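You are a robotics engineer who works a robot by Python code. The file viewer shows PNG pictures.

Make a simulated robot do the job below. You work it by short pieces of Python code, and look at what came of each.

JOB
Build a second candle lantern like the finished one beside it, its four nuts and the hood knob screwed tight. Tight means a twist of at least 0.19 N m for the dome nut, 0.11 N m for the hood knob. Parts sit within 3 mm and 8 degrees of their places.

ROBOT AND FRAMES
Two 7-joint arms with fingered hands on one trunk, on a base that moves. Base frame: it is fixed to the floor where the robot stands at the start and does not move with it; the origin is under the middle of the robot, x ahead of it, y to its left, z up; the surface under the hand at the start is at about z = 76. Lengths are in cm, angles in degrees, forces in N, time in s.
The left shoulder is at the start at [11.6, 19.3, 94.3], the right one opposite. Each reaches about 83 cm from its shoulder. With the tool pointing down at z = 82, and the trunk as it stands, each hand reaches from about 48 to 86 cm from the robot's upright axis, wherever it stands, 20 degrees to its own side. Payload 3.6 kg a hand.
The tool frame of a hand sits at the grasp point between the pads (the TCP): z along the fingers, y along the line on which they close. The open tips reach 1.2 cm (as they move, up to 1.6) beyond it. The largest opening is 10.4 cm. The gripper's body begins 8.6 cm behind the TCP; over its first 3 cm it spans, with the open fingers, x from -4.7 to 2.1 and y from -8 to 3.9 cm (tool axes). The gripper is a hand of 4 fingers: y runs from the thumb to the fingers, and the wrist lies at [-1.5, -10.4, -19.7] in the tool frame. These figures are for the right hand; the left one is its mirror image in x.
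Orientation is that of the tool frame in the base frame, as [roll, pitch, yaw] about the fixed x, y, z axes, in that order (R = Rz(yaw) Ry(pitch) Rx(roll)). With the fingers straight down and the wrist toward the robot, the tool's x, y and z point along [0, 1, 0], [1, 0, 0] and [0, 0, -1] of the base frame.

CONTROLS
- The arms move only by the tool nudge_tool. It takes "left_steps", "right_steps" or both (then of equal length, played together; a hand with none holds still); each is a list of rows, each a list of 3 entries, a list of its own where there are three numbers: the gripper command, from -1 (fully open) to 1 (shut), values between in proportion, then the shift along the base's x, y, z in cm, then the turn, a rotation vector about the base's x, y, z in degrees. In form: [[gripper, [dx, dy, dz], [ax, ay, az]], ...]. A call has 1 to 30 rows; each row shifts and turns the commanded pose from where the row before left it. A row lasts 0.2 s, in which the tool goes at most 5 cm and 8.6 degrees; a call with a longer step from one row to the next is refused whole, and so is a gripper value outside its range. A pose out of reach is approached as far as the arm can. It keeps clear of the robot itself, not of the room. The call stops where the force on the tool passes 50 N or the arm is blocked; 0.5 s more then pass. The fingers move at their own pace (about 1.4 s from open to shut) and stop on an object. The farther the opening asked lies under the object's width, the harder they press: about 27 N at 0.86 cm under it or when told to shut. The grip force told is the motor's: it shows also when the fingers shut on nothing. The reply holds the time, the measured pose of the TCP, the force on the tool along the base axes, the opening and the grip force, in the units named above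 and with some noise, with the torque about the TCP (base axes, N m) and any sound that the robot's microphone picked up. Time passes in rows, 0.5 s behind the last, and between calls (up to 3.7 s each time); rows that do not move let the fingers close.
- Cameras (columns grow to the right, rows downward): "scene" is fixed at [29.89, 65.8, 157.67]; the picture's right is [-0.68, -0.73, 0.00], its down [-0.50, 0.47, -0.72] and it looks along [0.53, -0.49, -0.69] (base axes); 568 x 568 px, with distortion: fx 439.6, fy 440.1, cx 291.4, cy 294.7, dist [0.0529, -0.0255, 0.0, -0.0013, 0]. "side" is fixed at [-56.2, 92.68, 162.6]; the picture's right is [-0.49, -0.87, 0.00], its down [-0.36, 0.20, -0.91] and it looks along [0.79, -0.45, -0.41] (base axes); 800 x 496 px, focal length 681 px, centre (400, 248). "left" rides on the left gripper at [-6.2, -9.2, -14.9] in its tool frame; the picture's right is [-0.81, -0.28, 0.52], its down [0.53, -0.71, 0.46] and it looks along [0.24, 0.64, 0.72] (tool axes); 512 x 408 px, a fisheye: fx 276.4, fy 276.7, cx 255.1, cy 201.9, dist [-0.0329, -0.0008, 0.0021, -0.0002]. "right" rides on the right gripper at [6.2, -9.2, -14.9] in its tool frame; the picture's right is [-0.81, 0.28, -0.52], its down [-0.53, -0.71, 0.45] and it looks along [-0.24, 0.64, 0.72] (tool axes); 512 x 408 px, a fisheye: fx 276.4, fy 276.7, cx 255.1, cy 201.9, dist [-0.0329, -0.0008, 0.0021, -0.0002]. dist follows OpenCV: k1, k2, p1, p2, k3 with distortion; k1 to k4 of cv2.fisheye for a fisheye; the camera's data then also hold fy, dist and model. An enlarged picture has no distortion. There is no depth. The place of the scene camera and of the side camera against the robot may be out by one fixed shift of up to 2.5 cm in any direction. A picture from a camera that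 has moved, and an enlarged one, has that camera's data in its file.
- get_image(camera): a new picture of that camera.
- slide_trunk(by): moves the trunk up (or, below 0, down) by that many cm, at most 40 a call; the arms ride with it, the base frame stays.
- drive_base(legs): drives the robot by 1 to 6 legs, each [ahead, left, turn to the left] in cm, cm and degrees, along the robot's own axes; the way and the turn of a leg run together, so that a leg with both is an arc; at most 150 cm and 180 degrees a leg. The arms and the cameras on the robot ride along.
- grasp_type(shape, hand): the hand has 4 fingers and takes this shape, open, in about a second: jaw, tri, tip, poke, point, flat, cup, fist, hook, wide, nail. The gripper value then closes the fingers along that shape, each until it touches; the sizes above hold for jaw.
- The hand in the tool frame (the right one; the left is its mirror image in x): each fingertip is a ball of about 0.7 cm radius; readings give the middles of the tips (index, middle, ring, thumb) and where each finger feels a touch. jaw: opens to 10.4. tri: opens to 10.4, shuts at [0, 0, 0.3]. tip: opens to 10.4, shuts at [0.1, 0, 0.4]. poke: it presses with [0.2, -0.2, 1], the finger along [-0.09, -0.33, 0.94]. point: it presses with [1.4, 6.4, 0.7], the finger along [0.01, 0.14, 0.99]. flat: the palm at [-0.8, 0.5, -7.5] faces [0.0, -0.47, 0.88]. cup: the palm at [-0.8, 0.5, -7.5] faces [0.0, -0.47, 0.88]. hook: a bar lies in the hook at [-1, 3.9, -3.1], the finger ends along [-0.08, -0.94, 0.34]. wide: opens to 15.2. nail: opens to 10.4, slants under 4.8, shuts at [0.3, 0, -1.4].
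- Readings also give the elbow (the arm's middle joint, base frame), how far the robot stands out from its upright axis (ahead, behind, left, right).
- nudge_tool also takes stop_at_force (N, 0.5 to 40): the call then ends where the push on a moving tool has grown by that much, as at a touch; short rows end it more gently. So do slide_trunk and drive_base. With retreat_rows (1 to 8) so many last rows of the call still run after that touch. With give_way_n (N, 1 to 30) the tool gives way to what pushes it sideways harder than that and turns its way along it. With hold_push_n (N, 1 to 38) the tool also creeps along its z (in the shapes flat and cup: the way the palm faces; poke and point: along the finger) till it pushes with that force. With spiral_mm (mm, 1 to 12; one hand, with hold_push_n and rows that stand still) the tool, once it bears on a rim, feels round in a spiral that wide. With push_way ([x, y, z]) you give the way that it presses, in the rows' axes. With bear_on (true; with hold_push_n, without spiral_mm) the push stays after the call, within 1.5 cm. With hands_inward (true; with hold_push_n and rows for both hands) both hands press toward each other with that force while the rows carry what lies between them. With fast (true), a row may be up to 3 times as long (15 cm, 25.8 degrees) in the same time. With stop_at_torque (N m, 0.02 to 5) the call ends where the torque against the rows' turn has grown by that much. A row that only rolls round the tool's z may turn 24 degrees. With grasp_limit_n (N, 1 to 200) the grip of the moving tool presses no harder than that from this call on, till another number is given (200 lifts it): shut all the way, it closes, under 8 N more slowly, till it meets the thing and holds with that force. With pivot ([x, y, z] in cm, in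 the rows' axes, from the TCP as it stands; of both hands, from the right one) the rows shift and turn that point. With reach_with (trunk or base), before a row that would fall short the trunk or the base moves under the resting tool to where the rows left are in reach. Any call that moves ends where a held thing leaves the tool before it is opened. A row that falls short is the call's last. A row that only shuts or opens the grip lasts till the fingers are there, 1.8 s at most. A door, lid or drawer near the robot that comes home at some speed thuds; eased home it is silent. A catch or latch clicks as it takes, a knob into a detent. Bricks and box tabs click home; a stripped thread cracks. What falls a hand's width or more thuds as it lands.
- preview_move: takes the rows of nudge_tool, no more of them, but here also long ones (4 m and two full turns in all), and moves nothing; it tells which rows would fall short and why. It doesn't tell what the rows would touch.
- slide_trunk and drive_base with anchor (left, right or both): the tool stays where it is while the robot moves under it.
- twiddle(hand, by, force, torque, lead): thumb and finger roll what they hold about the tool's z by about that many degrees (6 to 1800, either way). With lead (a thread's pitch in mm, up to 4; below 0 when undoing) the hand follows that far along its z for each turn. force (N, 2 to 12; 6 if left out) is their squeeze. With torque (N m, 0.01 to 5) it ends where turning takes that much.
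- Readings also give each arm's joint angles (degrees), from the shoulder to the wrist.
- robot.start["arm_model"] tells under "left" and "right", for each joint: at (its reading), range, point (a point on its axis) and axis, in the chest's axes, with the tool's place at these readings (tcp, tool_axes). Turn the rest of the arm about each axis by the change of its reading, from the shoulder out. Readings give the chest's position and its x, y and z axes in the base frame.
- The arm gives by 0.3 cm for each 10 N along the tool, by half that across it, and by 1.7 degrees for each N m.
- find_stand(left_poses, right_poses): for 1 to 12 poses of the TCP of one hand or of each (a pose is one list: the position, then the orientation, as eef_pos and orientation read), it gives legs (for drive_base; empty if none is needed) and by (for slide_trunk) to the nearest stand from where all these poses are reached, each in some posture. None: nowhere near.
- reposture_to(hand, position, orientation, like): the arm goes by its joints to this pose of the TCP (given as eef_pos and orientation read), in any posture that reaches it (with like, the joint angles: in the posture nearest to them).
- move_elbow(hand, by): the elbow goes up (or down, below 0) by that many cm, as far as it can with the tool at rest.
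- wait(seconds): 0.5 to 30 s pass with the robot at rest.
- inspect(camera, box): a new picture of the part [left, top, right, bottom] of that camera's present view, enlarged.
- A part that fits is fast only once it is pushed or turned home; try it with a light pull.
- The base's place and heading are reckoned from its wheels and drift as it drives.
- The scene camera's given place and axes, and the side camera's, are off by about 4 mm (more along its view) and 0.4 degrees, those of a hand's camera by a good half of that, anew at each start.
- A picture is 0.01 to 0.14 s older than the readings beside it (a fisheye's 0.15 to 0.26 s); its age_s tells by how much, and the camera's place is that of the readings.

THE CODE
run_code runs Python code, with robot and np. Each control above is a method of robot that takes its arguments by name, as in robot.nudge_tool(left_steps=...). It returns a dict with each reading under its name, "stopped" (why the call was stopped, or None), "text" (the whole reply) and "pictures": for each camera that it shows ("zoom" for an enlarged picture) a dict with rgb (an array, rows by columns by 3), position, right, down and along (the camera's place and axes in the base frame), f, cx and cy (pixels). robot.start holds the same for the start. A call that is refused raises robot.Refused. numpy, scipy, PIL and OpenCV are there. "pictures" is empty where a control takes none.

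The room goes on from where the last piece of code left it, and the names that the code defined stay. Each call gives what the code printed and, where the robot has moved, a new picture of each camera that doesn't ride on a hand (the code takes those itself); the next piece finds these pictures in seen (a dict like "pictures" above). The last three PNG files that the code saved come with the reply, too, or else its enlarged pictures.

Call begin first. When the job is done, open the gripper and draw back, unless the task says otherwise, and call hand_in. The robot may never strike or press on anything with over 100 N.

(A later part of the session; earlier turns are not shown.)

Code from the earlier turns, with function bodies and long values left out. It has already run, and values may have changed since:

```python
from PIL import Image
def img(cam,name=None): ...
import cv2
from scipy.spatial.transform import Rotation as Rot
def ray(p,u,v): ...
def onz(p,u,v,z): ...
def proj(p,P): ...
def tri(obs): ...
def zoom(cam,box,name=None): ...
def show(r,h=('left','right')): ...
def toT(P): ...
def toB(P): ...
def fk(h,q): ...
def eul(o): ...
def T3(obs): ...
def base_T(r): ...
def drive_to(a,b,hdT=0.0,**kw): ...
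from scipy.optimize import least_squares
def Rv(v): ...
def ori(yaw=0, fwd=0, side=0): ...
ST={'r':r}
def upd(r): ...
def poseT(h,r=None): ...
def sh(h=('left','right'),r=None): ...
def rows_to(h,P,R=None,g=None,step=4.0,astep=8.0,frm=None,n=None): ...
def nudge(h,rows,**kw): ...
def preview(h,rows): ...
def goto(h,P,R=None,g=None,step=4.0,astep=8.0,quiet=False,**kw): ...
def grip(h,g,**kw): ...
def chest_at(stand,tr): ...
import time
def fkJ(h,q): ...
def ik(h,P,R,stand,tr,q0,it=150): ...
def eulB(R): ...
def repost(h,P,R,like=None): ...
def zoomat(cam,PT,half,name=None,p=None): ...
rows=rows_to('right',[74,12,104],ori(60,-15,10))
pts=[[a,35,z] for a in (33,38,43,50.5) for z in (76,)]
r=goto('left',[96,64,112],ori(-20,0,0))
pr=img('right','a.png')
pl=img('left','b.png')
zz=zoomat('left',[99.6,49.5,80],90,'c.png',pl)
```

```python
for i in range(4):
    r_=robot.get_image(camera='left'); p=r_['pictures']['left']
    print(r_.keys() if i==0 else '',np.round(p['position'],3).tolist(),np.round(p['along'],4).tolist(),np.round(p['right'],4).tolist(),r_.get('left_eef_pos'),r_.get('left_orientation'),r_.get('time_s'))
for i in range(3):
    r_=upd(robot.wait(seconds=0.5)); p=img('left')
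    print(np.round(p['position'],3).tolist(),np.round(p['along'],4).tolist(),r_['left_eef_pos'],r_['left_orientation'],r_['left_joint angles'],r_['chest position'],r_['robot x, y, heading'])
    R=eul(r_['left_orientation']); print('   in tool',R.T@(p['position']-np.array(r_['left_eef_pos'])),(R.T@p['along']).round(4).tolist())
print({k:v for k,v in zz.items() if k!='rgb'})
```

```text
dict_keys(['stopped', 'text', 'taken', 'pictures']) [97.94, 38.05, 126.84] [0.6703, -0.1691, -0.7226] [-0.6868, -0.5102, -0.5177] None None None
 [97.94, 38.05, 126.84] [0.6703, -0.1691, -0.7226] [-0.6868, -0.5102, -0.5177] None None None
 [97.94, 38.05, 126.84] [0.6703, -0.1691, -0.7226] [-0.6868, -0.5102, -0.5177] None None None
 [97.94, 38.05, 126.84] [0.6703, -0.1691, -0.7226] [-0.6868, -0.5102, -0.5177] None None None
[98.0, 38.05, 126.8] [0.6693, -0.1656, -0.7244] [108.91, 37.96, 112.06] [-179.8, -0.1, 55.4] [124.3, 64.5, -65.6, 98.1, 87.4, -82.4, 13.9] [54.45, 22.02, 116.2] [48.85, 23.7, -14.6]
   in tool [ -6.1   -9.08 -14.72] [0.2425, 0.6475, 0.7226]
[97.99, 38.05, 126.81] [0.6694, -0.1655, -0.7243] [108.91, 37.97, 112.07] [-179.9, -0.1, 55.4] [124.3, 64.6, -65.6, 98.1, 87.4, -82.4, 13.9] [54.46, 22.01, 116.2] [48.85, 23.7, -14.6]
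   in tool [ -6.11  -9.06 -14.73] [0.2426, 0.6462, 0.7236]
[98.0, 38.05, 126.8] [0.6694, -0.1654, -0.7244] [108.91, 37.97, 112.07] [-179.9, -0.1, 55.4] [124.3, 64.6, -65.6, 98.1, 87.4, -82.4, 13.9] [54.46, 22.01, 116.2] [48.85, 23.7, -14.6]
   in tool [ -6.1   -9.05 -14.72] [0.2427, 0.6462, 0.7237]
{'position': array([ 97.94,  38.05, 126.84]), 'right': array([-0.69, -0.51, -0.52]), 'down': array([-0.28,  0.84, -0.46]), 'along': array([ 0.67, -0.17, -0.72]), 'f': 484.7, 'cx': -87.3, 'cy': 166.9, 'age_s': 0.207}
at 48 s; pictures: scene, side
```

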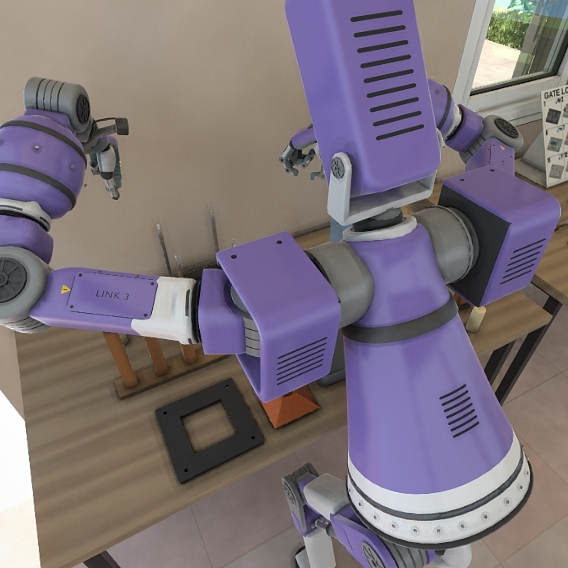

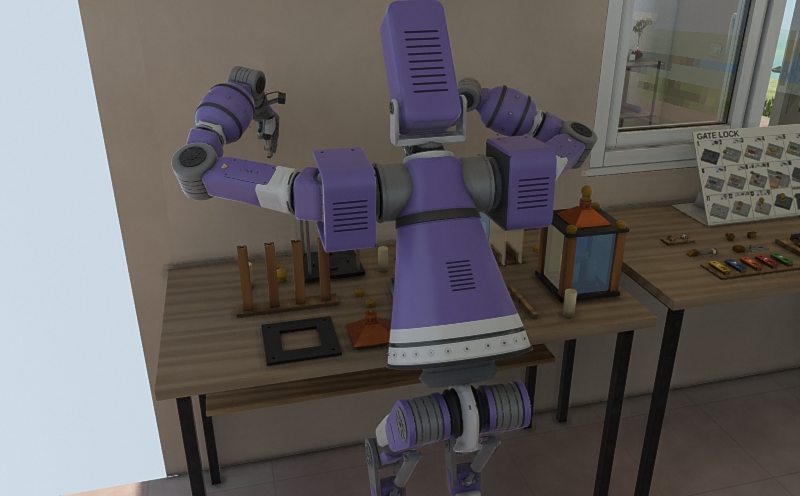

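```python
CAL={'left':np.zeros(6),'right':np.zeros(6),'scene':np.zeros(6),'side':np.zeros(6)}
def viewT(p,cam,r=None):
    v=dict(rgb=p['rgb'],cam=cam,t=toT(p['position']),R=np.stack([toT(p['right']),toT(p['down']),toT(p['along'])],1),f=p['f'],fy=p.get('fy',p['f']),cx=p['cx'],cy=p['cy'],dist=p.get('dist'),model=p.get('model'))
    u,s,vt=np.linalg.svd(v['R']); v['R']=u@vt
    if r is not None and cam in('left','right'): v['tcp']=poseT(cam,r)
    v['rd']=r
    return v
def campose(v,cal=None):
    c=CAL[v['cam']] if cal is None else cal
    return v['t']+v['R']@c[:3], v['R']@cv2.Rodrigues(np.radians(c[3:6]))[0]
def pj(v,P,cal=None):
    t,R=campose(v,cal); c=(np.atleast_2d(np.asarray(P,float))-t)@R
    if v['model']=='fisheye':
        rr=np.hypot(c[:,0],c[:,1])+1e-12; th=np.arctan2(rr,c[:,2]); k=v['dist']
        td=th*(1+k[0]*th**2+k[1]*th**4+k[2]*th**6+k[3]*th**8); x,y=c[:,0]*td/rr,c[:,1]*td/rr
    else:
        x,y=c[:,0]/c[:,2],c[:,1]/c[:,2]
        if v['model']=='radial':
            k=v['dist']; r2=x*x+y*y; f=1+k[0]*r2+k[1]*r2*r2
            x,y=x*f+2*k[2]*x*y+k[3]*(r2+2*x*x),y*f+k[2]*(r2+2*y*y)+2*k[3]*x*y
    return np.stack([v['f']*x+v['cx'],v['fy']*y+v['cy']],1)
def rayT(v,u,w):
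    t,R=campose(v)
    p=dict(f=v['f'],fy=v['fy'],cx=v['cx'],cy=v['cy'],model=v['model'],dist=v['dist'],position=t,right=R[:,0],down=R[:,1],along=R[:,2])
    return ray(p,u,w)
def onZ(v,u,w,z):
    o,d=rayT(v,u,w); return o+d*(z-o[2])/d[2]
def triT(obs):
    A=np.zeros((3,3));b=np.zeros(3);L=[]
    for v,u,w in obs:
        o,d=rayT(v,u,w);M=np.eye(3)-np.outer(d,d);A+=M;b+=M@o;L.append((o,M))
    X=np.linalg.solve(A,b); return X,[round(float(np.linalg.norm(M@(X-o))),2) for o,M in L]
def settle(s=0.8): return upd(robot.wait(seconds=s))
def snap(cam,pts=None,margin=1.0,name=None,minhalf=34):
    full=viewT(img(cam),cam,ST['r'])
    if pts is None:
        if name: Image.fromarray(full['rgb']).save(name)
        return full
    pts=np.atleast_2d(np.array(pts,float))
    ex=np.vstack([pts+margin*np.array(d) for d in ([1,0,0],[-1,0,0],[0,1,0],[0,-1,0],[0,0,1],[0,0,-1])])
    uv=pj(full,ex); H,W=full['rgb'].shape[:2]
    lo=uv.min(0); hi=uv.max(0); c=(lo+hi)/2; hf=np.maximum((hi-lo)/2,minhalf*0.6)
    box=[int(max(0,c[0]-hf[0])),int(max(0,c[1]-hf[1])),int(min(W,c[0]+hf[0]+1)),int(min(H,c[1]+hf[1]+1))]
    v=viewT(zoom(cam,box),cam,ST['r']); v['full']=full
    if name: Image.fromarray(v['rgb']).save(name)
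    return v
CAMT={'left':(np.array([-6.2,-9.2,-14.9]),np.array([[-0.81,-0.28,0.52],[0.53,-0.71,0.46],[0.24,0.64,0.72]]).T),
      'right':(np.array([6.2,-9.2,-14.9]),np.array([[-0.81,0.28,-0.52],[-0.53,-0.71,0.45],[-0.24,0.64,0.72]]).T)}
def lookpose(h,target,R,d,ang=(22,0)):
    ct,cR=CAMT[h]; s=1 if h=='left' else -1
    dc=np.array([s*np.tan(np.radians(ang[0])),np.tan(np.radians(ang[1])),1.]); dc/=np.linalg.norm(dc)
    return np.array(target,float)-R@(cR@dc)*d-R@ct
BC=[99.6,49.5,84]
cands=[(ori(-20,0,0),38,(22,10)),(ori(-60,0,0),40,(22,5)),(ori(-90,0,-10),40,(22,5)),(ori(0,15,0),38,(22,0)),(ori(20,10,10),38,(22,10)),(ori(-30,-15,0),36,(20,15)),(ori(-45,10,15),38,(25,-10))]
q=ST['r']['left_joint angles']
for R,d,a in cands:
    P=lookpose('left',BC,R,d,a); print(P,ik('left',P,R,(41.3,35.2),22,q))
```

```text
[ 97.17  56.75 104.26] (0.0, array([116.,  59., -72., 106.,  77., -73.,  27.]), array([ 67.,  80., 116.]))
[102.29  60.27 104.97] (0.0, array([115.,  48., -66.,  68., 104., -81., -40.]), array([ 71.,  76., 116.]))
[107.31  61.   103.27] (2.54, array([ 122.,   21.,  -62.,    6.,  108., -102.,  -97.]), array([ 78.,  66., 118.]))
[85.93 58.77 98.84] (1.54, array([103.,  81., -74., 142.,  45., -69.,  68.]), array([ 56.,  85., 115.]))
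[ 89.65  50.16 103.23] (0.0, array([ 119.,   43.,  -82.,  133.,   48., -113.,   94.]), array([ 73.,  74., 117.]))
[104.27  53.5  102.39] (0.01, array([118.,  36., -73.,  65.,  90., -81.,   1.]), array([ 75.,  70., 117.]))
[ 98.15  63.67 103.38] (0.0, array([114.,  64., -71., 101.,  82., -69., -15.]), array([ 64.,  81., 116.]))
at 48 s; pictures: none, as the robot has not moved
```

```python
r=goto('right',[84,12,114],ori(30,0,0))
basepts=[[a,b,z] for a in (91,108) for b in (41,58) for z in (77,)]+[[a,b,96] for a in (92.5,106.5) for b in (42.6,56.4)]
VL=[]
for P,R in [([97,57,106],ori(-20,0,0)),([102,60,106],ori(-60,0,0)),([100,62,107],ori(-85,0,-10)),([98,64,105],ori(-45,10,15)),([88,60,106],ori(0,10,0)),([90,50,105],ori(20,10,10)),([102,53,105],ori(-30,-15,0))]:
    rows=rows_to('left',P,R); t=preview('left',rows)['text']
    if 'every row' not in t: print('skip',P,t[:200]); continue
    goto('left',P,R,quiet=True); settle()
    v=snap('left',basepts,1.5); VL.append(v)
    p,Rt=v['tcp']; print(p,'cam in tool',Rt.T@(v['t']-p),(Rt.T@v['R'][:,2]).round(4).tolist(),v['f'])
def sheet(imgs,name,cols=3,size=400):
    ims=[cv2.resize(i,(size,int(size*i.shape[0]/i.shape[1])),interpolation=cv2.INTER_AREA) for i in imgs]
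    H=max(i.shape[0] for i in ims); rws=(len(ims)+cols-1)//cols
    S=np.zeros((rws*H,cols*size,3),np.uint8)
    for k,i in enumerate(ims): S[(k//cols)*H:(k//cols)*H+i.shape[0],(k%cols)*size:(k%cols+1)*size]=i
    Image.fromarray(S).save(name)
sheet([v['rgb'] for v in VL],'a.png',4,320)
```

```text
right t=50 stop None T [ 84.05  11.88 114.  ] rv [ 0.2 -0.1 30.1] F [ 0.3 -0.3  0. ] M [-0.01  0.01 -0.01] w 2.54 f 0.0 j [122  73 -56 123  98 -86  23]
[ 97.01  56.93 105.96] cam in tool [ -6.16  -9.1  -14.71] [0.2451, 0.6447, 0.7241] 482.3
[102.19  59.9  106.16] cam in tool [ -6.02  -9.25 -14.8 ] [0.2421, 0.645, 0.7248] 615.2
[ 99.94  62.02 106.91] cam in tool [ -6.19  -9.3  -14.76] [0.2414, 0.6451, 0.725] 575.8
[ 98.08  64.02 104.96] cam in tool [ -6.25  -9.3  -14.79] [0.2448, 0.6456, 0.7234] 491.5
[ 87.93  59.87 106.16] cam in tool [ -6.    -9.34 -14.77] [0.2423, 0.6445, 0.7252] 477.1
[ 89.94  50.21 104.83] cam in tool [ -6.19  -9.34 -14.75] [0.2434, 0.6441, 0.7252] 484.3
[101.95  53.04 105.02] cam in tool [ -6.13  -9.13 -14.86] [0.245, 0.6447, 0.7241] 474.9
at 66 s; pictures: scene, side, a.png
```

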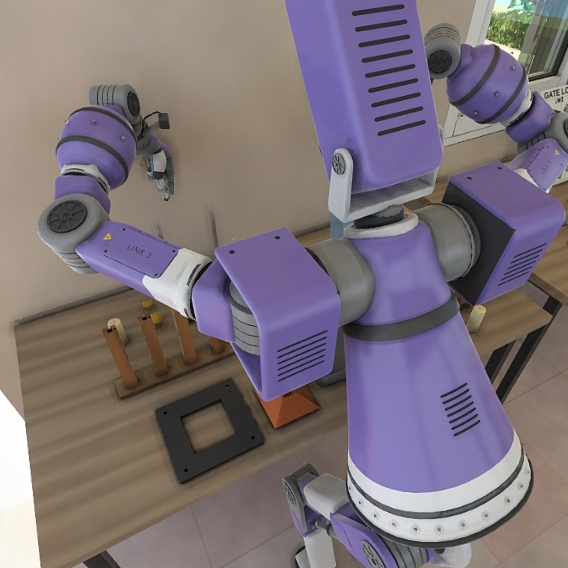

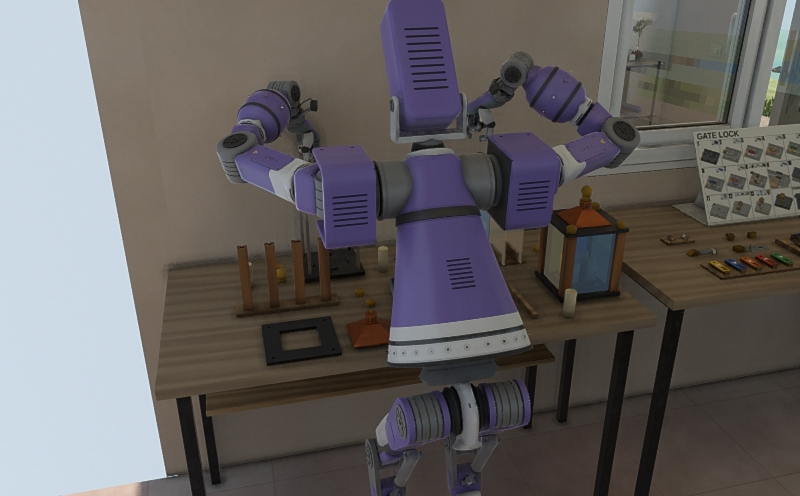

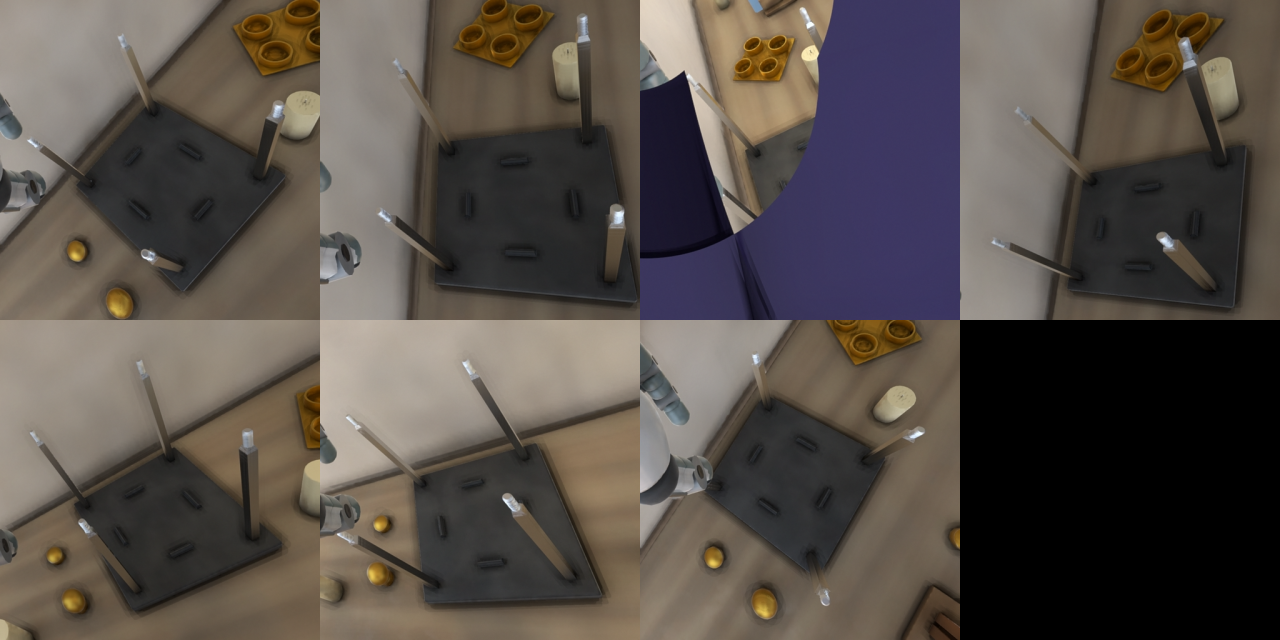

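```python
r=goto('left',[88,76,112],ori(-20,0,0))
VR=[]
for P,R in [([86,30,106],ori(30,5,0)),([92,34,106],ori(50,0,0)),([96,38,106],ori(45,0,-10)),([98,42,106],ori(20,0,0)),([88,40,106],ori(0,10,0)),([92,46,106],ori(-10,10,-10)),([98,44,106],ori(30,-12,0)),([84,33,98],ori(30,20,15))]:
    rows=rows_to('right',P,R); t=preview('right',rows)['text']
    if 'every row' not in t: print('skip',P,t[:200]); continue
    if P[2]<100: goto('right',[84,33,106],R,quiet=True)
    goto('right',P,R,quiet=True); settle()
    v=snap('right',basepts,1.5); VR.append(v)
    p,Rt=v['tcp']; print(p,'cam in tool',Rt.T@(v['t']-p),(Rt.T@v['R'][:,2]).round(4).tolist(),v['f'])
sheet([v['rgb'] for v in VR],'a.png',4,320)
```

```text
left t=68 stop None T [ 87.94  75.99 111.95] rv [  0.    0.1 -20. ] F [-1.   0.4  0.6] M [ 0.01  0.02 -0.01] w 2.64 f 0.1 j [119  85 -60 100  98 -83  -3]
[ 86.05  29.93 105.98] cam in tool [  6.31  -9.4  -14.94] [-0.2441, 0.6453, 0.7239] 655.6
[ 91.83  34.01 106.05] cam in tool [  6.24  -9.12 -14.9 ] [-0.244, 0.6452, 0.724] 708.6
[ 96.03  37.95 105.99] cam in tool [  6.23  -9.22 -14.92] [-0.2413, 0.6435, 0.7264] 631.8
[ 98.15  42.17 105.91] cam in tool [  6.19  -9.43 -14.79] [-0.2444, 0.6459, 0.7233] 470.5
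[ 87.85  39.89 106.05] cam in tool [  6.35  -9.2  -14.98] [-0.2457, 0.644, 0.7245] 485.8
[ 91.96  45.94 106.02] cam in tool [  6.27  -9.34 -14.84] [-0.2448, 0.6442, 0.7246] 431.6
[ 97.91  44.09 106.11] cam in tool [  6.12  -9.17 -14.86] [-0.242, 0.6446, 0.7252] 580.2
skip [84, 33, 98] right hand would fall short: row 5 (row 5: joint 4 at its end (1 is at the shoulder); short by 1.6 cm and 3.0 degrees; the last pose is in reach with the trunk moved by 5.0 cm; with reach_with the rob
at 82 s; pictures: scene, side, a.png
```

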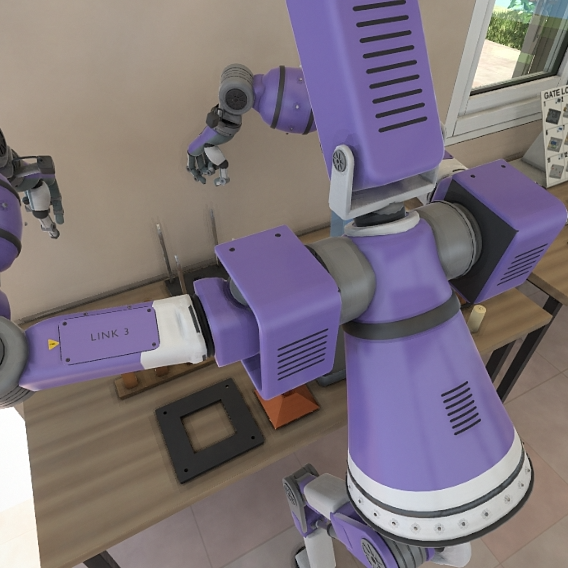

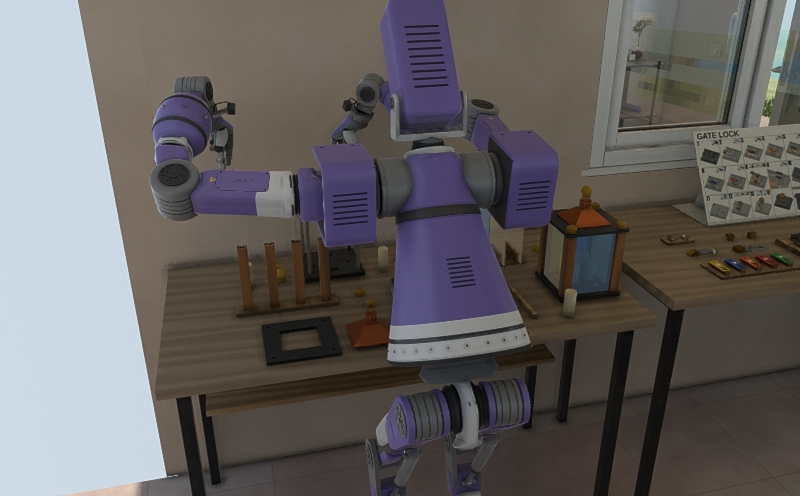

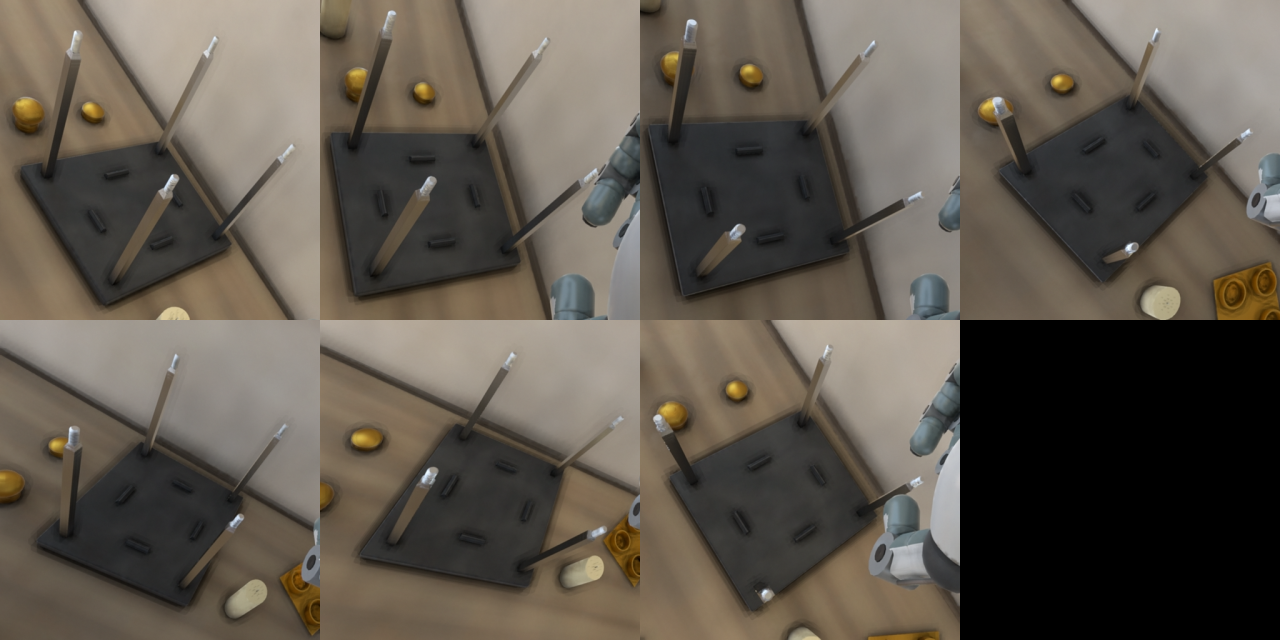

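```python
k=1.6
obs={'FL':[(VR[0],77,33),(VR[4],74,108),(VL[0],145,253),(VL[4],83,202)],'BL':[(VR[0],214,38),(VR[4],176,36),(VL[0],30,142),(VL[4],33,113)],
'BR':[(VR[0],291,146),(VR[4],283,106),(VL[0],121,36),(VL[4],140,42)],'FR':[(VR[0],172,177),(VR[4],239,196),(VL[0],277,104),(VL[4],247,112)]}
for n,o in obs.items(): print(n,triT([(v,u*k,w*k) for v,u,w in o]))
from scipy.ndimage import map_coordinates, gaussian_filter
def seg(P0,P1,n,vis=True,m=0.08):
    P0=np.asarray(P0,float);P1=np.asarray(P1,float); s=np.linspace(m,1-m,n)[:,None]
    return P0+s*(P1-P0), np.tile((P1-P0)/np.linalg.norm(P1-P0),(n,1)), np.full(n,bool(vis))
def boxE(c,R,half,cam,n=(8,8,8),sil=False,skip=()):
    out=[]; c=np.asarray(c,float); l=(cam-c)@R
    for ax in range(3):
        if n[ax]==0: continue
        i,j=[a for a in range(3) if a!=ax]
        for si in(-1,1):
            for sj in(-1,1):
                p=np.zeros(3);p[i]=si*half[i];p[j]=sj*half[j];d=np.zeros(3);d[ax]=half[ax]
                v1=si*l[i]>half[i]; v2=sj*l[j]>half[j]
                vis=(v1!=v2) if sil else (v1 or v2)
                if (i,si) in skip or (j,sj) in skip: vis=False
                out.append(seg(c+R@(p-d),c+R@(p+d),n[ax],vis))
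    return out
def circE(c,R,r,cam,n=24,mode='all'):
    a=np.arange(n)*2*np.pi/n; d=np.stack([np.cos(a),np.sin(a),0*a],1)@R.T; t=np.stack([-np.sin(a),np.cos(a),0*a],1)@R.T
    P=np.asarray(c,float)+r*d; w=cam-P; w=w-np.outer(w@R[:,2],R[:,2]); fr=(d*w).sum(1)/np.linalg.norm(w,axis=1)
    vis={'all':np.ones(n,bool),'front':fr>0.1,'back':fr<-0.1}[mode]
    return [(P,t,vis)]
def cylS(c0,c1,r,cam,n=8,m=0.08):
    c0=np.asarray(c0,float);c1=np.asarray(c1,float); ax=(c1-c0)/np.linalg.norm(c1-c0); w=cam-c0; w=w-ax*(w@ax); D=np.linalg.norm(w); w/=D; s=np.cross(ax,w)
    ca=min(r/D,0.99); sa=np.sqrt(1-ca*ca)
    return [seg(c0+r*(ca*w+g*sa*s),c1+r*(ca*w+g*sa*s),n,True,m) for g in(-1,1)]
def sphS(c,r,cam,n=24,zmin=-2):
    c=np.asarray(c,float); w=cam-c; D=np.linalg.norm(w); w/=D; x=np.cross([0,0,1.],w); x/=np.linalg.norm(x); R=np.stack([x,np.cross(w,x),w],1)
    P,t,vis=circE(c+w*r*r/D,R,r*np.sqrt(1-r*r/D/D),cam,n)[0]
    return [(P,t,(P[:,2]-c[2])/r>zmin)]
def cat(L): return [np.concatenate([l[i] for l in L]) for i in range(3)]
def findE(v,P,Tn,vis,rad,thr=3.0,cal=None):
    if 'g' not in v: v['g']=gaussian_filter(v['rgb'].astype(float),(0.8,0.8,0))
    uv=pj(v,P,cal); t=pj(v,P+0.05*Tn,cal)-uv; t/=np.linalg.norm(t,axis=1)[:,None]+1e-9; nr=np.stack([-t[:,1],t[:,0]],1)
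    H,W=v['rgb'].shape[:2]; ok=vis&(uv[:,0]>3)&(uv[:,0]<W-4)&(uv[:,1]>3)&(uv[:,1]<H-4)
    if 'mask' in v:
        ok&=~v['mask'][np.clip(uv[:,1].astype(int),0,H-1),np.clip(uv[:,0].astype(int),0,W-1)]
    s=np.arange(-rad-1,rad+1.01,0.5); prof=0
    for o in(-2,-1,0,1,2):
        q=uv[:,None,:]+s[None,:,None]*nr[:,None,:]+o*t[:,None,:]
        prof=prof+np.stack([map_coordinates(v['g'][...,c],[q[...,1],q[...,0]],order=1,mode='nearest') for c in range(3)],-1)/5
    g=np.linalg.norm(prof[:,2:]-prof[:,:-2],axis=-1); ss=s[1:-1]
    pk=np.zeros_like(g,bool); pk[:,1:-1]=(g[:,1:-1]>=g[:,:-2])&(g[:,1:-1]>g[:,2:])
    sc=g*pk*np.exp(-0.5*(ss/(rad*0.9))**2); i=np.clip(sc.argmax(1),1,len(ss)-2); ar=np.arange(len(i))
    a,b,c=g[ar,i-1],g[ar,i],g[ar,i+1]; off=ss[i]+0.5*np.clip(0.5*(a-c)/(a-2*b+c-1e-9),-1,1)
    ok&=(b>thr)&(sc.max(1)>0)
    return ok,uv+off[:,None]*nr,nr
def fitE(model,par,free,views,rads=(8,5,3,2),calib=(),prior=None,thr=3.0,verbose=True):
    par=dict(par); cal={h:CAL[h].copy() for h in CAL}; par0=dict(par)
    def unpack(x):
        p=dict(par); p.update(zip(free,x[:len(free)])); c=dict(cal)
        for i,h in enumerate(calib): c[h]=x[len(free)+6*i:len(free)+6*i+6]
        return p,c
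    x=np.r_[[par[k] for k in free],np.concatenate([cal[h] for h in calib]) if calib else []]
    for rad in rads:
        p,c=unpack(x); C=[]
        for v in views:
            P,Tn,vis=cat(model(p,campose(v,c[v['cam']])[0],v)); C.append(findE(v,P,Tn,vis,rad,thr,c[v['cam']]))
        def res(x,split=False):
            p,c=unpack(x); o=[]
            for v,(ok,q,nr) in zip(views,C):
                P=cat(model(p,campose(v,c[v['cam']])[0],v))[0][ok]
                o.append(((pj(v,P,c[v['cam']])-q[ok])*nr[ok]).sum(1) if ok.any() else np.zeros(0))
            if split: return o
            for k_,s_ in (prior or {}).items(): o.append([(p[k_]-par0[k_])/s_])
            for h in calib: o.append(c[h]/0.5)
            return np.concatenate(o)
        sol=least_squares(res,x,loss='soft_l1' if rad>4 else 'cauchy',f_scale=max(0.7,rad/5),max_nfev=12,diff_step=None); x=sol.x
    p,c=unpack(x); o=res(x,True)
    if verbose: print({k:round(float(p[k]),3) for k in free},'n,med',[(len(a),round(float(np.median(np.abs(a))),2) if len(a) else None) for a in o])
    return (p,c) if calib else p
def overlay(model,par,v,name=None,scale=1,col=(0,255,0)):
    im=cv2.resize(v['rgb'],None,fx=scale,fy=scale,interpolation=cv2.INTER_CUBIC)
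    P,Tn,vis=cat(model(par,campose(v)[0],v))
    for u,w in pj(v,P[vis]):
        if abs(u)<1e4 and abs(w)<1e4: cv2.circle(im,(int(round(((u+.5)*scale-.5)*8)),int(round(((w+.5)*scale-.5)*8))),6,col,-1,cv2.LINE_AA,3)
    if name: Image.fromarray(im).save(name)
    return im
for nm,o in dict(cFL=[(VR[0],21,166),(VL[0],185,290),(VR[2],648-640,125)],cBR=[(VR[0],230,245),(VL[0],149,105),(VR[2],847-640,250)]).items(): print(nm,triT([(v,u*k,w*k) for v,u,w in o]))
Image.fromarray(VR[0]['rgb']).resize((1024,1024),Image.BICUBIC).save('a.png')
```

```text
FL (array([90.14, 56.27, 96.89]), [0.1, 0.35, 0.16, 0.31])
BL (array([103.03,  56.42,  96.99]), [0.12, 0.32, 0.11, 0.32])
BR (array([103.29,  43.23,  96.92]), [0.14, 0.49, 0.14, 0.36])
FR (array([90.31, 43.07, 96.78]), [0.14, 0.38, 0.14, 0.32])
cFL (array([88.46, 57.57, 79.06]), [0.1, 0.08, 0.16])
cBR (array([105.71,  41.88,  77.26]), [0.24, 0.21, 0.08])
at 82 s; pictures: a.png
```

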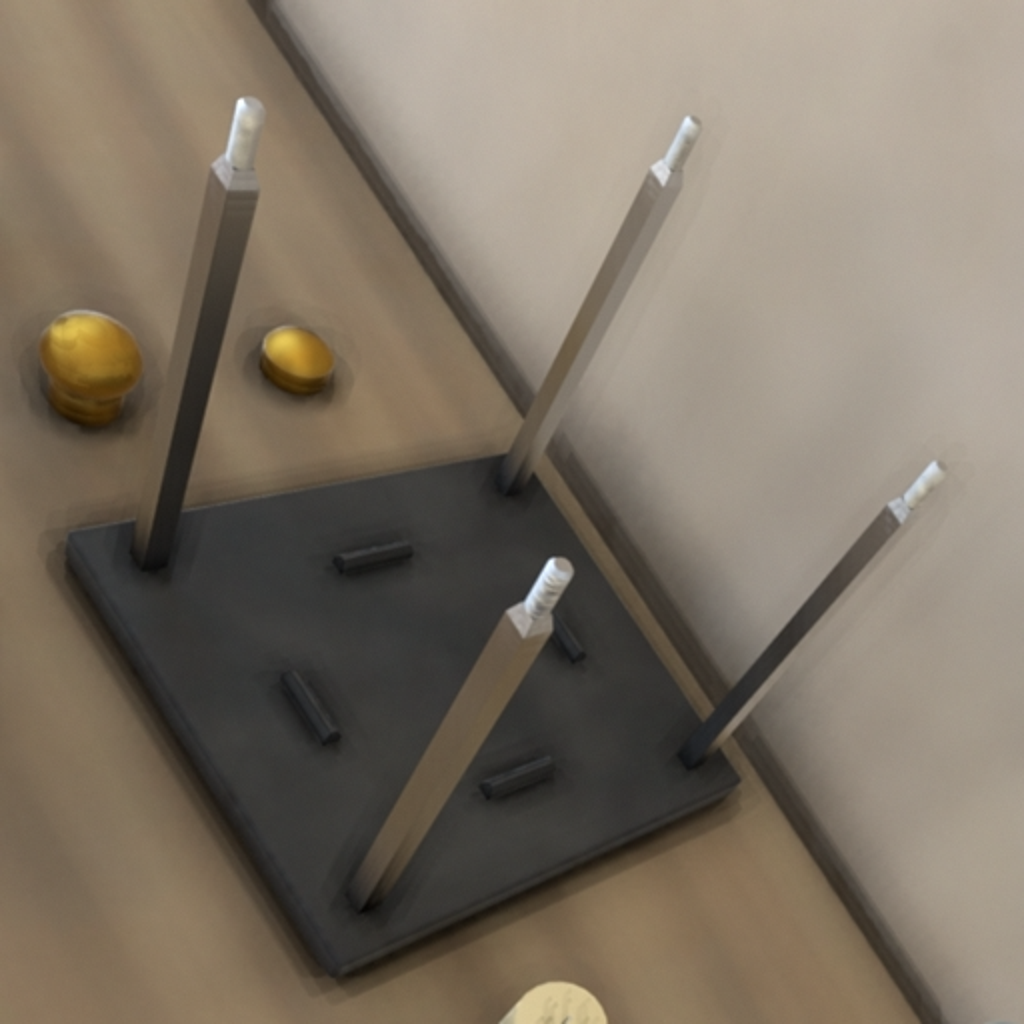

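```python
# coarse bundle from hand picks
obs2={'FL':[(VR[1],390-320,14),(VR[2],691-640,23),(VR[5],433-320,471-320),(VL[1],617-320,210),(VL[3],1163-960,237),(VL[5],343-320,535-320)],
'BL':[(VR[1],546-320,41),(VR[2],873-640,43),(VR[5],513-320,355-320),(VL[1],381-320,212),(VL[3],995-960,241),(VL[5],349-320,419-320),(VR[3],1157-960,31),(VR[6],829-640,348-320)],
'BR':[(VR[2],918-640,195),(VR[5],620-320,419-320),(VL[1],397-320,62),(VL[3],1018-960,110),(VL[5],467-320,363-320),(VR[3],1248-960,132),(VL[6],756-640,356-320)],
'FR':[(VR[1],431-320,181),(VR[2],740-640,229),(VR[5],602-320,530-320),(VL[1],583-320,19),(VL[3],1185-960,42),(VL[5],508-320,497-320),(VL[6],920-640,432-320)]}
names=list(obs)
def resb(x):
    o=[]
    for i,n in enumerate(names):
        for v,u,w in obs[n]+obs2[n]:
            o+=list(pj(v,x[3*i:3*i+3],x[12:18] if v['cam']=='left' else x[18:24])[0]-[u*k+.3,w*k+.3])
    return np.r_[o,x[12:]/0.15]
x0=np.r_[[90.1,56.3,96.9,103,56.4,97,103.3,43.2,96.9,90.3,43.1,96.8],np.zeros(12)]
sol=least_squares(resb,x0,loss='soft_l1',f_scale=2); print(sol.x[:12].reshape(4,3),sol.x[12:18],sol.x[18:],np.abs(sol.fun).mean())
CAL['left']=sol.x[12:18].copy(); CAL['right']=sol.x[18:].copy(); X=sol.x[:12].reshape(4,3)
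I3=np.eye(3)
def Rz(d): return Rv([0,0,d])
def m_base(p,cam,v=None):
    R=Rz(p['yaw']); c=np.array([p['a'],p['b'],0]); L=[]
    zb=p['zb']
    L+=boxE(c+[0,0,zb-0.6],R,[p['hb'],p['hb'],0.6],cam,(14,14,0),sil=True,skip=[(2,-1)])
    for sa in(-1,1):
        for sb in(-1,1):
            q=c+R@[sa*p['s'],sb*p['s'],0]
            L+=boxE(q+[0,0,(zb+1+94.5)/2],R,[p['hr'],p['hr'],(94.5-zb-1)/2],cam,(0,0,12))
            L+=cylS(q+[0,0,p['zt']-1.2],q+[0,0,p['zt']-0.1],p['rs'],cam,3)
            L+=circE(q+[0,0,p['zt']],R,p['rs']*0.9,cam,12,'back')
    if 'ka' in p: L+=sphS([p['ka'],p['kb'],p['kz']],p['kr'],cam,24,-0.1)
    return L
c=X.mean(0)
kn=triT([(VR[0],45,177),(VL[0],119*1.6,303*1.6),(VL[4],75*1.6,281*1.6),(VL[6],123*1.6,283*1.6)]); print(kn)
pb=dict(a=c[0],b=c[1],yaw=0.5,zb=77.4,hb=8.4,s=np.abs(X[:,:2]-c[:2]).mean(),hr=0.37,zt=c[2],rs=0.27,ka=kn[0][0],kb=kn[0][1],kz=kn[0][2],kr=1.5)
VV=[v for i,v in enumerate(VL) if i!=2]+VR
t0=time.time()
pb,cc=fitE(m_base,pb,list(pb),VV,rads=(7,4,2.5),calib=('left','right')); print(cc['left'],cc['right'],time.time()-t0)
CAL.update(cc)
sheet([overlay(m_base,pb,v) for v in (VV[0],VV[3],VV[6],VV[10])],'a.png',2,512)
```

```text
[[ 90.7   56.44  95.87]
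 [104.17  56.63  95.76]
 [104.27  43.07  95.76]
 [ 90.85  42.94  95.93]] [-0.09 -0.05  0.54 -0.33 -0.16 -0.08] [ 0.01  0.06  0.42 -0.52  0.09 -0.15] 1.2394180198232247
(array([92.38, 64.22, 77.8 ]), [0.1, 0.07, 0.19, 0.15])
{'a': 97.493, 'b': 49.711, 'yaw': 0.868, 'zb': 77.201, 'hb': 8.49, 's': 6.77, 'hr': 0.396, 'zt': 95.882, 'rs': 0.301, 'ka': 92.171, 'kb': 64.039, 'kz': 78.271, 'kr': 1.444} n,med [(231, 0.43), (209, 0.67), (203, 0.35), (230, 0.48), (221, 0.38), (226, 0.48), (217, 0.4), (205, 1.11), (217, 0.31), (230, 0.45), (222, 0.7), (226, 0.31), (253, 0.55)]
[ 0.17 -0.    0.49 -0.34 -0.45 -0.26] [-0.01  0.38  0.52 -0.   -0.05 -0.07] 9.673441648483276
at 82 s; pictures: a.png
```

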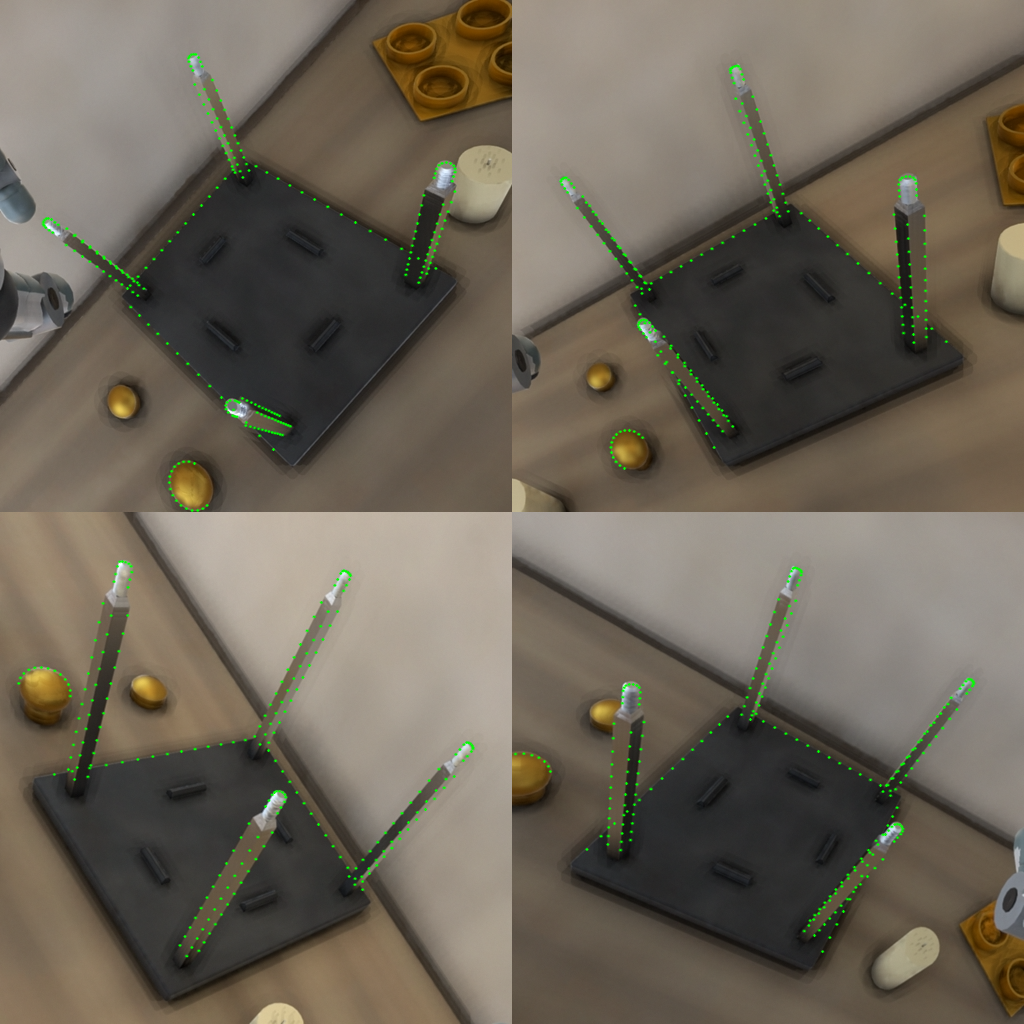

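```python
CT={}
for h,VS in(('left',VL),('right',VR)):
    ts=np.array([v['tcp'][1].T@(v['t']-v['tcp'][0]) for v in VS]); Rm=Rot.from_matrix([v['tcp'][1].T@v['R'] for v in VS]).mean().as_matrix()
    CT[h]=(ts.mean(0),Rm); print(h,ts.mean(0),Rm.round(4).tolist())
for w in (0.5,1.0):
    V2=[]
    for v in VV:
        u=dict(v); p,R=v['tcp']; u['t']=(1-w)*v['t']+w*(p+R@CT[v['cam']][0]); 
        if w==1: u['R']=R@CT[v['cam']][1]
        V2.append(u)
    p2,c2=fitE(m_base,pb,list(pb),V2,rads=(4,2.5),calib=('left','right')); print(w,c2['left'],c2['right'])
ims=[]
for h in('left','right'):
    p,R=poseT(h); tips=np.array(ST['r'][h+'_fingertips'])[[0,3]]
    v=snap(h,tips@R.T+p,1.3)
    Rt=v['R']@CT[h][1].T; pt=v['t']-Rt@CT[h][0]
    ims.append(overlay(lambda p_,cam,v_: sphS(pt+Rt@tips[0],0.7,cam,40)+sphS(pt+Rt@tips[1],0.7,cam,40),{},v))
sheet(ims,'a.png',2,512)
```

```text
left [ -6.13  -9.25 -14.78] [[-0.8103, 0.533, 0.2434], [-0.2753, -0.7131, 0.6448], [0.5173, 0.4555, 0.7245]]
right [  6.24  -9.27 -14.89] [[-0.8105, -0.5326, -0.2438], [0.2749, -0.7133, 0.6447], [-0.5173, 0.4555, 0.7246]]
{'a': 97.461, 'b': 49.734, 'yaw': 0.823, 'zb': 77.393, 'hb': 8.513, 's': 6.79, 'hr': 0.398, 'zt': 96.12, 'rs': 0.302, 'ka': 92.143, 'kb': 64.074, 'kz': 78.535, 'kr': 1.438} n,med [(230, 0.3), (209, 0.4), (203, 0.28), (227, 1.46), (223, 0.41), (235, 0.45), (215, 0.91), (209, 0.64), (219, 0.47), (235, 0.33), (224, 0.38), (225, 0.29), (253, 0.48)]
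0.5 [ 0.09 -0.02  0.28 -0.24 -0.5  -0.26] [ 0.16  0.31  0.22  0.02 -0.07 -0.06]
{'a': 97.492, 'b': 49.692, 'yaw': 1.012, 'zb': 77.683, 'hb': 8.479, 's': 6.776, 'hr': 0.396, 'zt': 96.401, 'rs': 0.301, 'ka': 92.133, 'kb': 64.033, 'kz': 78.744, 'kr': 1.43} n,med [(232, 0.79), (206, 0.52), (200, 0.4), (229, 0.84), (214, 0.77), (229, 0.4), (214, 0.37), (210, 1.19), (217, 0.28), (236, 0.38), (214, 1.06), (224, 0.57), (252, 0.4)]
1.0 [-0.02 -0.25  0.19 -0.41 -0.57 -0.39] [ 0.3   0.3   0.06  0.2  -0.07 -0.22]
at 82 s; pictures: a.png
```

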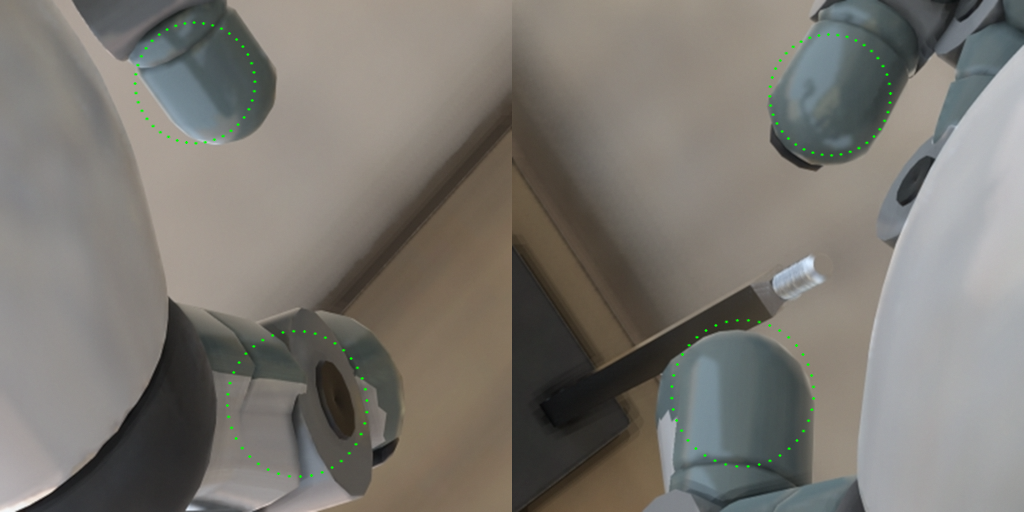

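```python
def fuse(v):
    if v.get('fused') or v['cam'] not in CT or 'tcp' not in v: return v
    p,R=v['tcp']; ct,cR=CT[v['cam']]
    Rc=Rot.from_matrix([v['R'],R@cR]).mean(weights=[0.7,0.3]).as_matrix()
    t=0.5*v['t']+0.5*(p+Rc@cR.T@ct)
    v['t'],v['R']=t,Rc; v['fused']=True; v['d']=np.zeros(6)
    return v
def campose(v,cal=None):
    c=(CAL[v['cam']] if cal is None else cal)+v.get('d',0)
    return v['t']+v['R']@c[:3], v['R']@cv2.Rodrigues(np.radians(c[3:6]))[0]
def toolpose(v):
    # tool pose that goes with this picture (after its own correction)
    t,R=campose(v,np.zeros(6)); ct,cR=CT[v['cam']]; Rt=R@cR.T
    return t-Rt@ct,Rt
_snap=snap
def snap(cam,pts=None,margin=1.0,name=None,minhalf=34):
    v=_snap(cam,pts,margin,name,minhalf); fuse(v)
    if 'full' in v: fuse(v['full'])
    return v
def fitE(model,par,free,views,rads=(8,5,3,2),calib=(),prior=None,thr=3.0,verbose=True,vs=(0.06,0.1),extra=None,sig=2.0):
    par=dict(par); par0=dict(par); nf=len(free); nc=6*len(calib); nv=6*len(views) if vs else 0; N=nf+nc+nv
    for v in views: v.setdefault('d',np.zeros(6))
    for rad in rads:
        C=[]
        for v in views:
            P,Tn,vis=cat(model(par,campose(v)[0],v)); C.append(findE(v,P,Tn,vis,rad,thr))
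        for it in range(3):
            H=np.zeros((N,N)); g=np.zeros(N); stats=[]
            for iv,(v,(ok,q,nr)) in enumerate(zip(views,C)):
                if not ok.any(): stats.append((0,None)); continue
                cam=campose(v)[0]; q_,n_=q[ok],nr[ok]
                f=lambda P,cal=None:((pj(v,P,cal)-q_)*n_).sum(1)
                P=cat(model(par,cam,v))[0][ok]; r0=f(P); J=np.zeros((len(r0),N))
                for i,k_ in enumerate(free):
                    p2=dict(par); p2[k_]+=1e-3; J[:,i]=(f(cat(model(p2,cam,v))[0][ok])-r0)/1e-3
                if vs or v['cam'] in calib:
                    Jc=np.stack([(f(P,CAL[v['cam']]+1e-3*np.eye(6)[i])-r0)/1e-3 for i in range(6)],1)
                    if v['cam'] in calib: j=nf+6*calib.index(v['cam']); J[:,j:j+6]=Jc
                    if vs: j=nf+nc+6*iv; J[:,j:j+6]=Jc
                w=1/(1+(r0/max(0.8,rad/3))**2)/sig**2
                H+=J.T@(J*w[:,None]); g+=J.T@(w*r0); stats.append((len(r0),round(float(np.median(np.abs(r0))),2)))
            for i,k_ in enumerate(free):
                s_=(prior or {}).get(k_,30.); H[i,i]+=1/s_**2; g[i]+=(par[k_]-par0[k_])/s_**2
            for i,h in enumerate(calib):
                j=nf+6*i; H[j:j+6,j:j+6]+=np.eye(6)/0.3**2; g[j:j+6]+=CAL[h]/0.3**2
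                if extra and h in extra:
                    r0=extra[h](CAL[h]); Je=np.stack([(extra[h](CAL[h]+1e-3*np.eye(6)[m])-r0)/1e-3 for m in range(6)],1)
                    H[j:j+6,j:j+6]+=Je.T@Je; g[j:j+6]+=Je.T@r0
            if vs:
                for iv,v in enumerate(views):
                    vv=v.get('vs',vs); W=np.r_[[1/vv[0]**2]*3,[1/vv[1]**2]*3]
                    j=nf+nc+6*iv; H[j:j+6,j:j+6]+=np.diag(W); g[j:j+6]+=W*v['d']
            dx=-np.linalg.solve(H,g)
            for i,k_ in enumerate(free): par[k_]+=dx[i]
            for i,h in enumerate(calib): CAL[h]=CAL[h]+dx[nf+6*i:nf+6*i+6]
            if vs:
                for iv,v in enumerate(views): v['d']=v['d']+dx[nf+nc+6*iv:nf+nc+6*iv+6]
    sd=np.sqrt(np.diag(np.linalg.inv(H)))
    if verbose: print(' '.join('%s=%.3f(%.2f)'%(k_,par[k_],sd[i]) for i,k_ in enumerate(free)),'| n,med',stats, *(['calsd',sd[nf:nf+nc]] if calib else []))
    return par
# fingertip constraints from the last two pictures
TV={}
for h,o in(('left',[(0,216,84)]),('right',[(0,319,102),(3,225,402)])):
    p,R=poseT(h); tips=np.array(ST['r'][h+'_fingertips'])
    v=_snap(h,tips[[0,3]]@R.T+p,1.3); Rt=v['R']@CT[h][1].T; pt=v['t']-Rt@CT[h][0]
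    TV[h]=(lambda v,P,uv:(lambda c:((pj(v,P,c)-uv)/9.).ravel()))(v,np.array([pt+Rt@tips[i] for i,_,_ in o]),np.array([[a,b] for _,a,b in o]))
for v in VV: fuse(v)
pb=fitE(m_base,pb,list(pb),VV,rads=(5,3,2),calib=('left','right'),extra=TV)
print(CAL['left'],CAL['right'],TV['left'](CAL['left'])*9,TV['right'](CAL['right'])*9)
print(np.array([v['d'] for v in VV]))
```

```text
a=97.473(0.05) b=49.821(0.04) yaw=0.625(0.12) zb=77.382(0.13) hb=8.511(0.03) s=6.782(0.02) hr=0.396(0.00) zt=96.194(0.08) rs=0.303(0.01) ka=92.194(0.07) kb=64.187(0.09) kz=78.534(0.16) kr=1.427(0.02) | n,med [(228, 0.22), (204, 0.22), (196, 0.11), (227, 0.21), (220, 0.17), (225, 0.29), (213, 0.15), (213, 0.13), (216, 0.15), (236, 0.21), (222, 0.2), (225, 0.17), (249, 0.27)] calsd [0.06 0.06 0.1  0.09 0.08 0.1  0.05 0.06 0.11 0.09 0.07 0.09]
[-0.08  0.06  0.33 -0.14 -0.31 -0.11] [ 0.02  0.16  0.19 -0.13  0.07  0.02] [-3.29 -2.93] [-8.81  5.78 -0.45  0.07]
[[-0.01 -0.01  0.01  0.05 -0.04  0.03]
 [ 0.03  0.   -0.    0.04  0.06  0.01]
 [-0.01 -0.   -0.01 -0.02 -0.01 -0.04]
 [-0.04  0.03  0.04 -0.04 -0.03  0.  ]
 [ 0.01 -0.03 -0.04 -0.02 -0.01 -0.01]
 [ 0.03  0.02  0.02 -0.04  0.02 -0.02]
 [-0.04 -0.03 -0.01  0.01 -0.04  0.03]
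 [-0.    0.03 -0.01 -0.05  0.   -0.05]
 [ 0.02  0.   -0.01  0.05  0.01  0.02]
 [ 0.03 -0.01 -0.01  0.03  0.02  0.01]
 [ 0.03  0.01  0.02  0.    0.01  0.  ]
 [ 0.01 -0.02 -0.01 -0.03  0.04  0.02]
 [-0.   -0.01  0.04 -0.01  0.   -0.04]]
at 82 s; pictures: 174_zoom.png, 176_zoom.png
```

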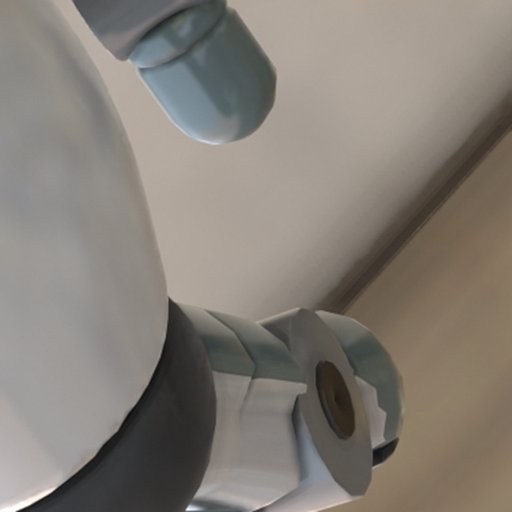

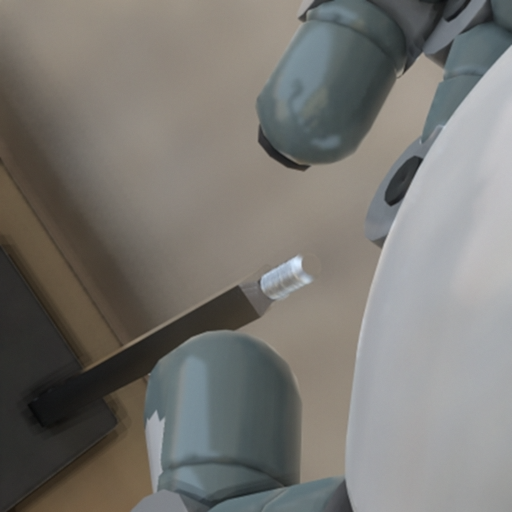

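```python
r=goto('right',[92,24,104],ori(10,0,0))
hp=[[98.1+da,24.5+db,77] for da,db in((6.5,0),(-6.5,0),(0,6.5),(0,-6.5))]+[[91,35.7,83],[91,35.7,76]]
VH=[]
for P,R in [([92,24,100],ori(0,0,0)),([98,22,102],ori(35,-5,0)),([96,30,98],ori(-15,0,0))]:
    t=preview('right',rows_to('right',P,R))['text']
    if 'every row' not in t: print('skip',P,t[:200]); continue
    goto('right',P,R); settle(); VH.append(snap('right',hp,1.5))
def m_holder(p,cam,v=None):
    R=Rz(p['hy'])@Rv([p.get('hra',0),p.get('hrb',0),0]); c=np.array([p['ha'],p['hb_'],p['hz']]); L=[]
    L+=boxE(c+R@[0,0,0.1],R,[p['hh'],p['hh'],0.1],cam,(10,10,0),sil=True)
    for sa in(-1,1):
        for sb in(-1,1):
            q=c+R@[sa*p['hs'],sb*p['hs'],p['ht']]
            L+=circE(q,R,p['ro'],cam,20)+circE(q,R,p['ri'],cam,20)
    return L
def m_candle(p,cam,v=None):
    R=Rv([p.get('cra',0),p.get('crb',0),0]); top=np.array([p['ca'],p['cb'],p['cz']]); bot=top-R[:,2]*p['cl']
    return cylS(bot,top,p['cr'],cam,10)+circE(top,R,p['cr'],cam,24)+circE(bot,R,p['cr'],cam,24,'front')
ph=dict(ha=98.1,hb_=24.5,hz=76.1,hy=-36,hh=4.55,hs=2.5,ht=1.55,ro=1.7,ri=1.5,ca=91,cb=35.7,cz=83.1,cl=7,cr=1.4)
mm=lambda p,c,v=None:m_holder(p,c)+m_candle(p,c)
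sheet([overlay(mm,ph,v) for v in VH],'a.png',3,480)
```

```text
right t=84 stop None T [ 91.95  24.06 104.04] rv [ 0.1 -0.1  9.7] F [-0.   0.4  0.3] M [-0.01 -0.01  0.03] w 2.54 f 0.0 j [126  49 -84 122  68 -81  64]
right t=84 stop None T [92.31 23.97 99.88] rv [ 0.2 -0.1  0.1] F [ 0.9  0.3 -1.3] M [-0.01 -0.    0.01] w 2.54 f 0.0 j [123  46 -88 123  59 -84  78]
right t=87 stop None T [ 97.9   22.17 102.05] rv [ 1.5  4.7 35.4] F [ 0.2 -0.1  0.1] M [-0.02  0.    0.01] w 2.54 f 0.1 j [123  48 -84  98  87 -66  17]
right t=89 stop None T [96.13 29.88 97.97] rv [  0.2  -0.  -14.9] F [ 0.3 -0.1  0.5] M [-0.05  0.02 -0.03] w 2.54 f 0.1 j [124  29 -92 108  57 -92  94]
at 90 s; pictures: scene, side, a.png
```

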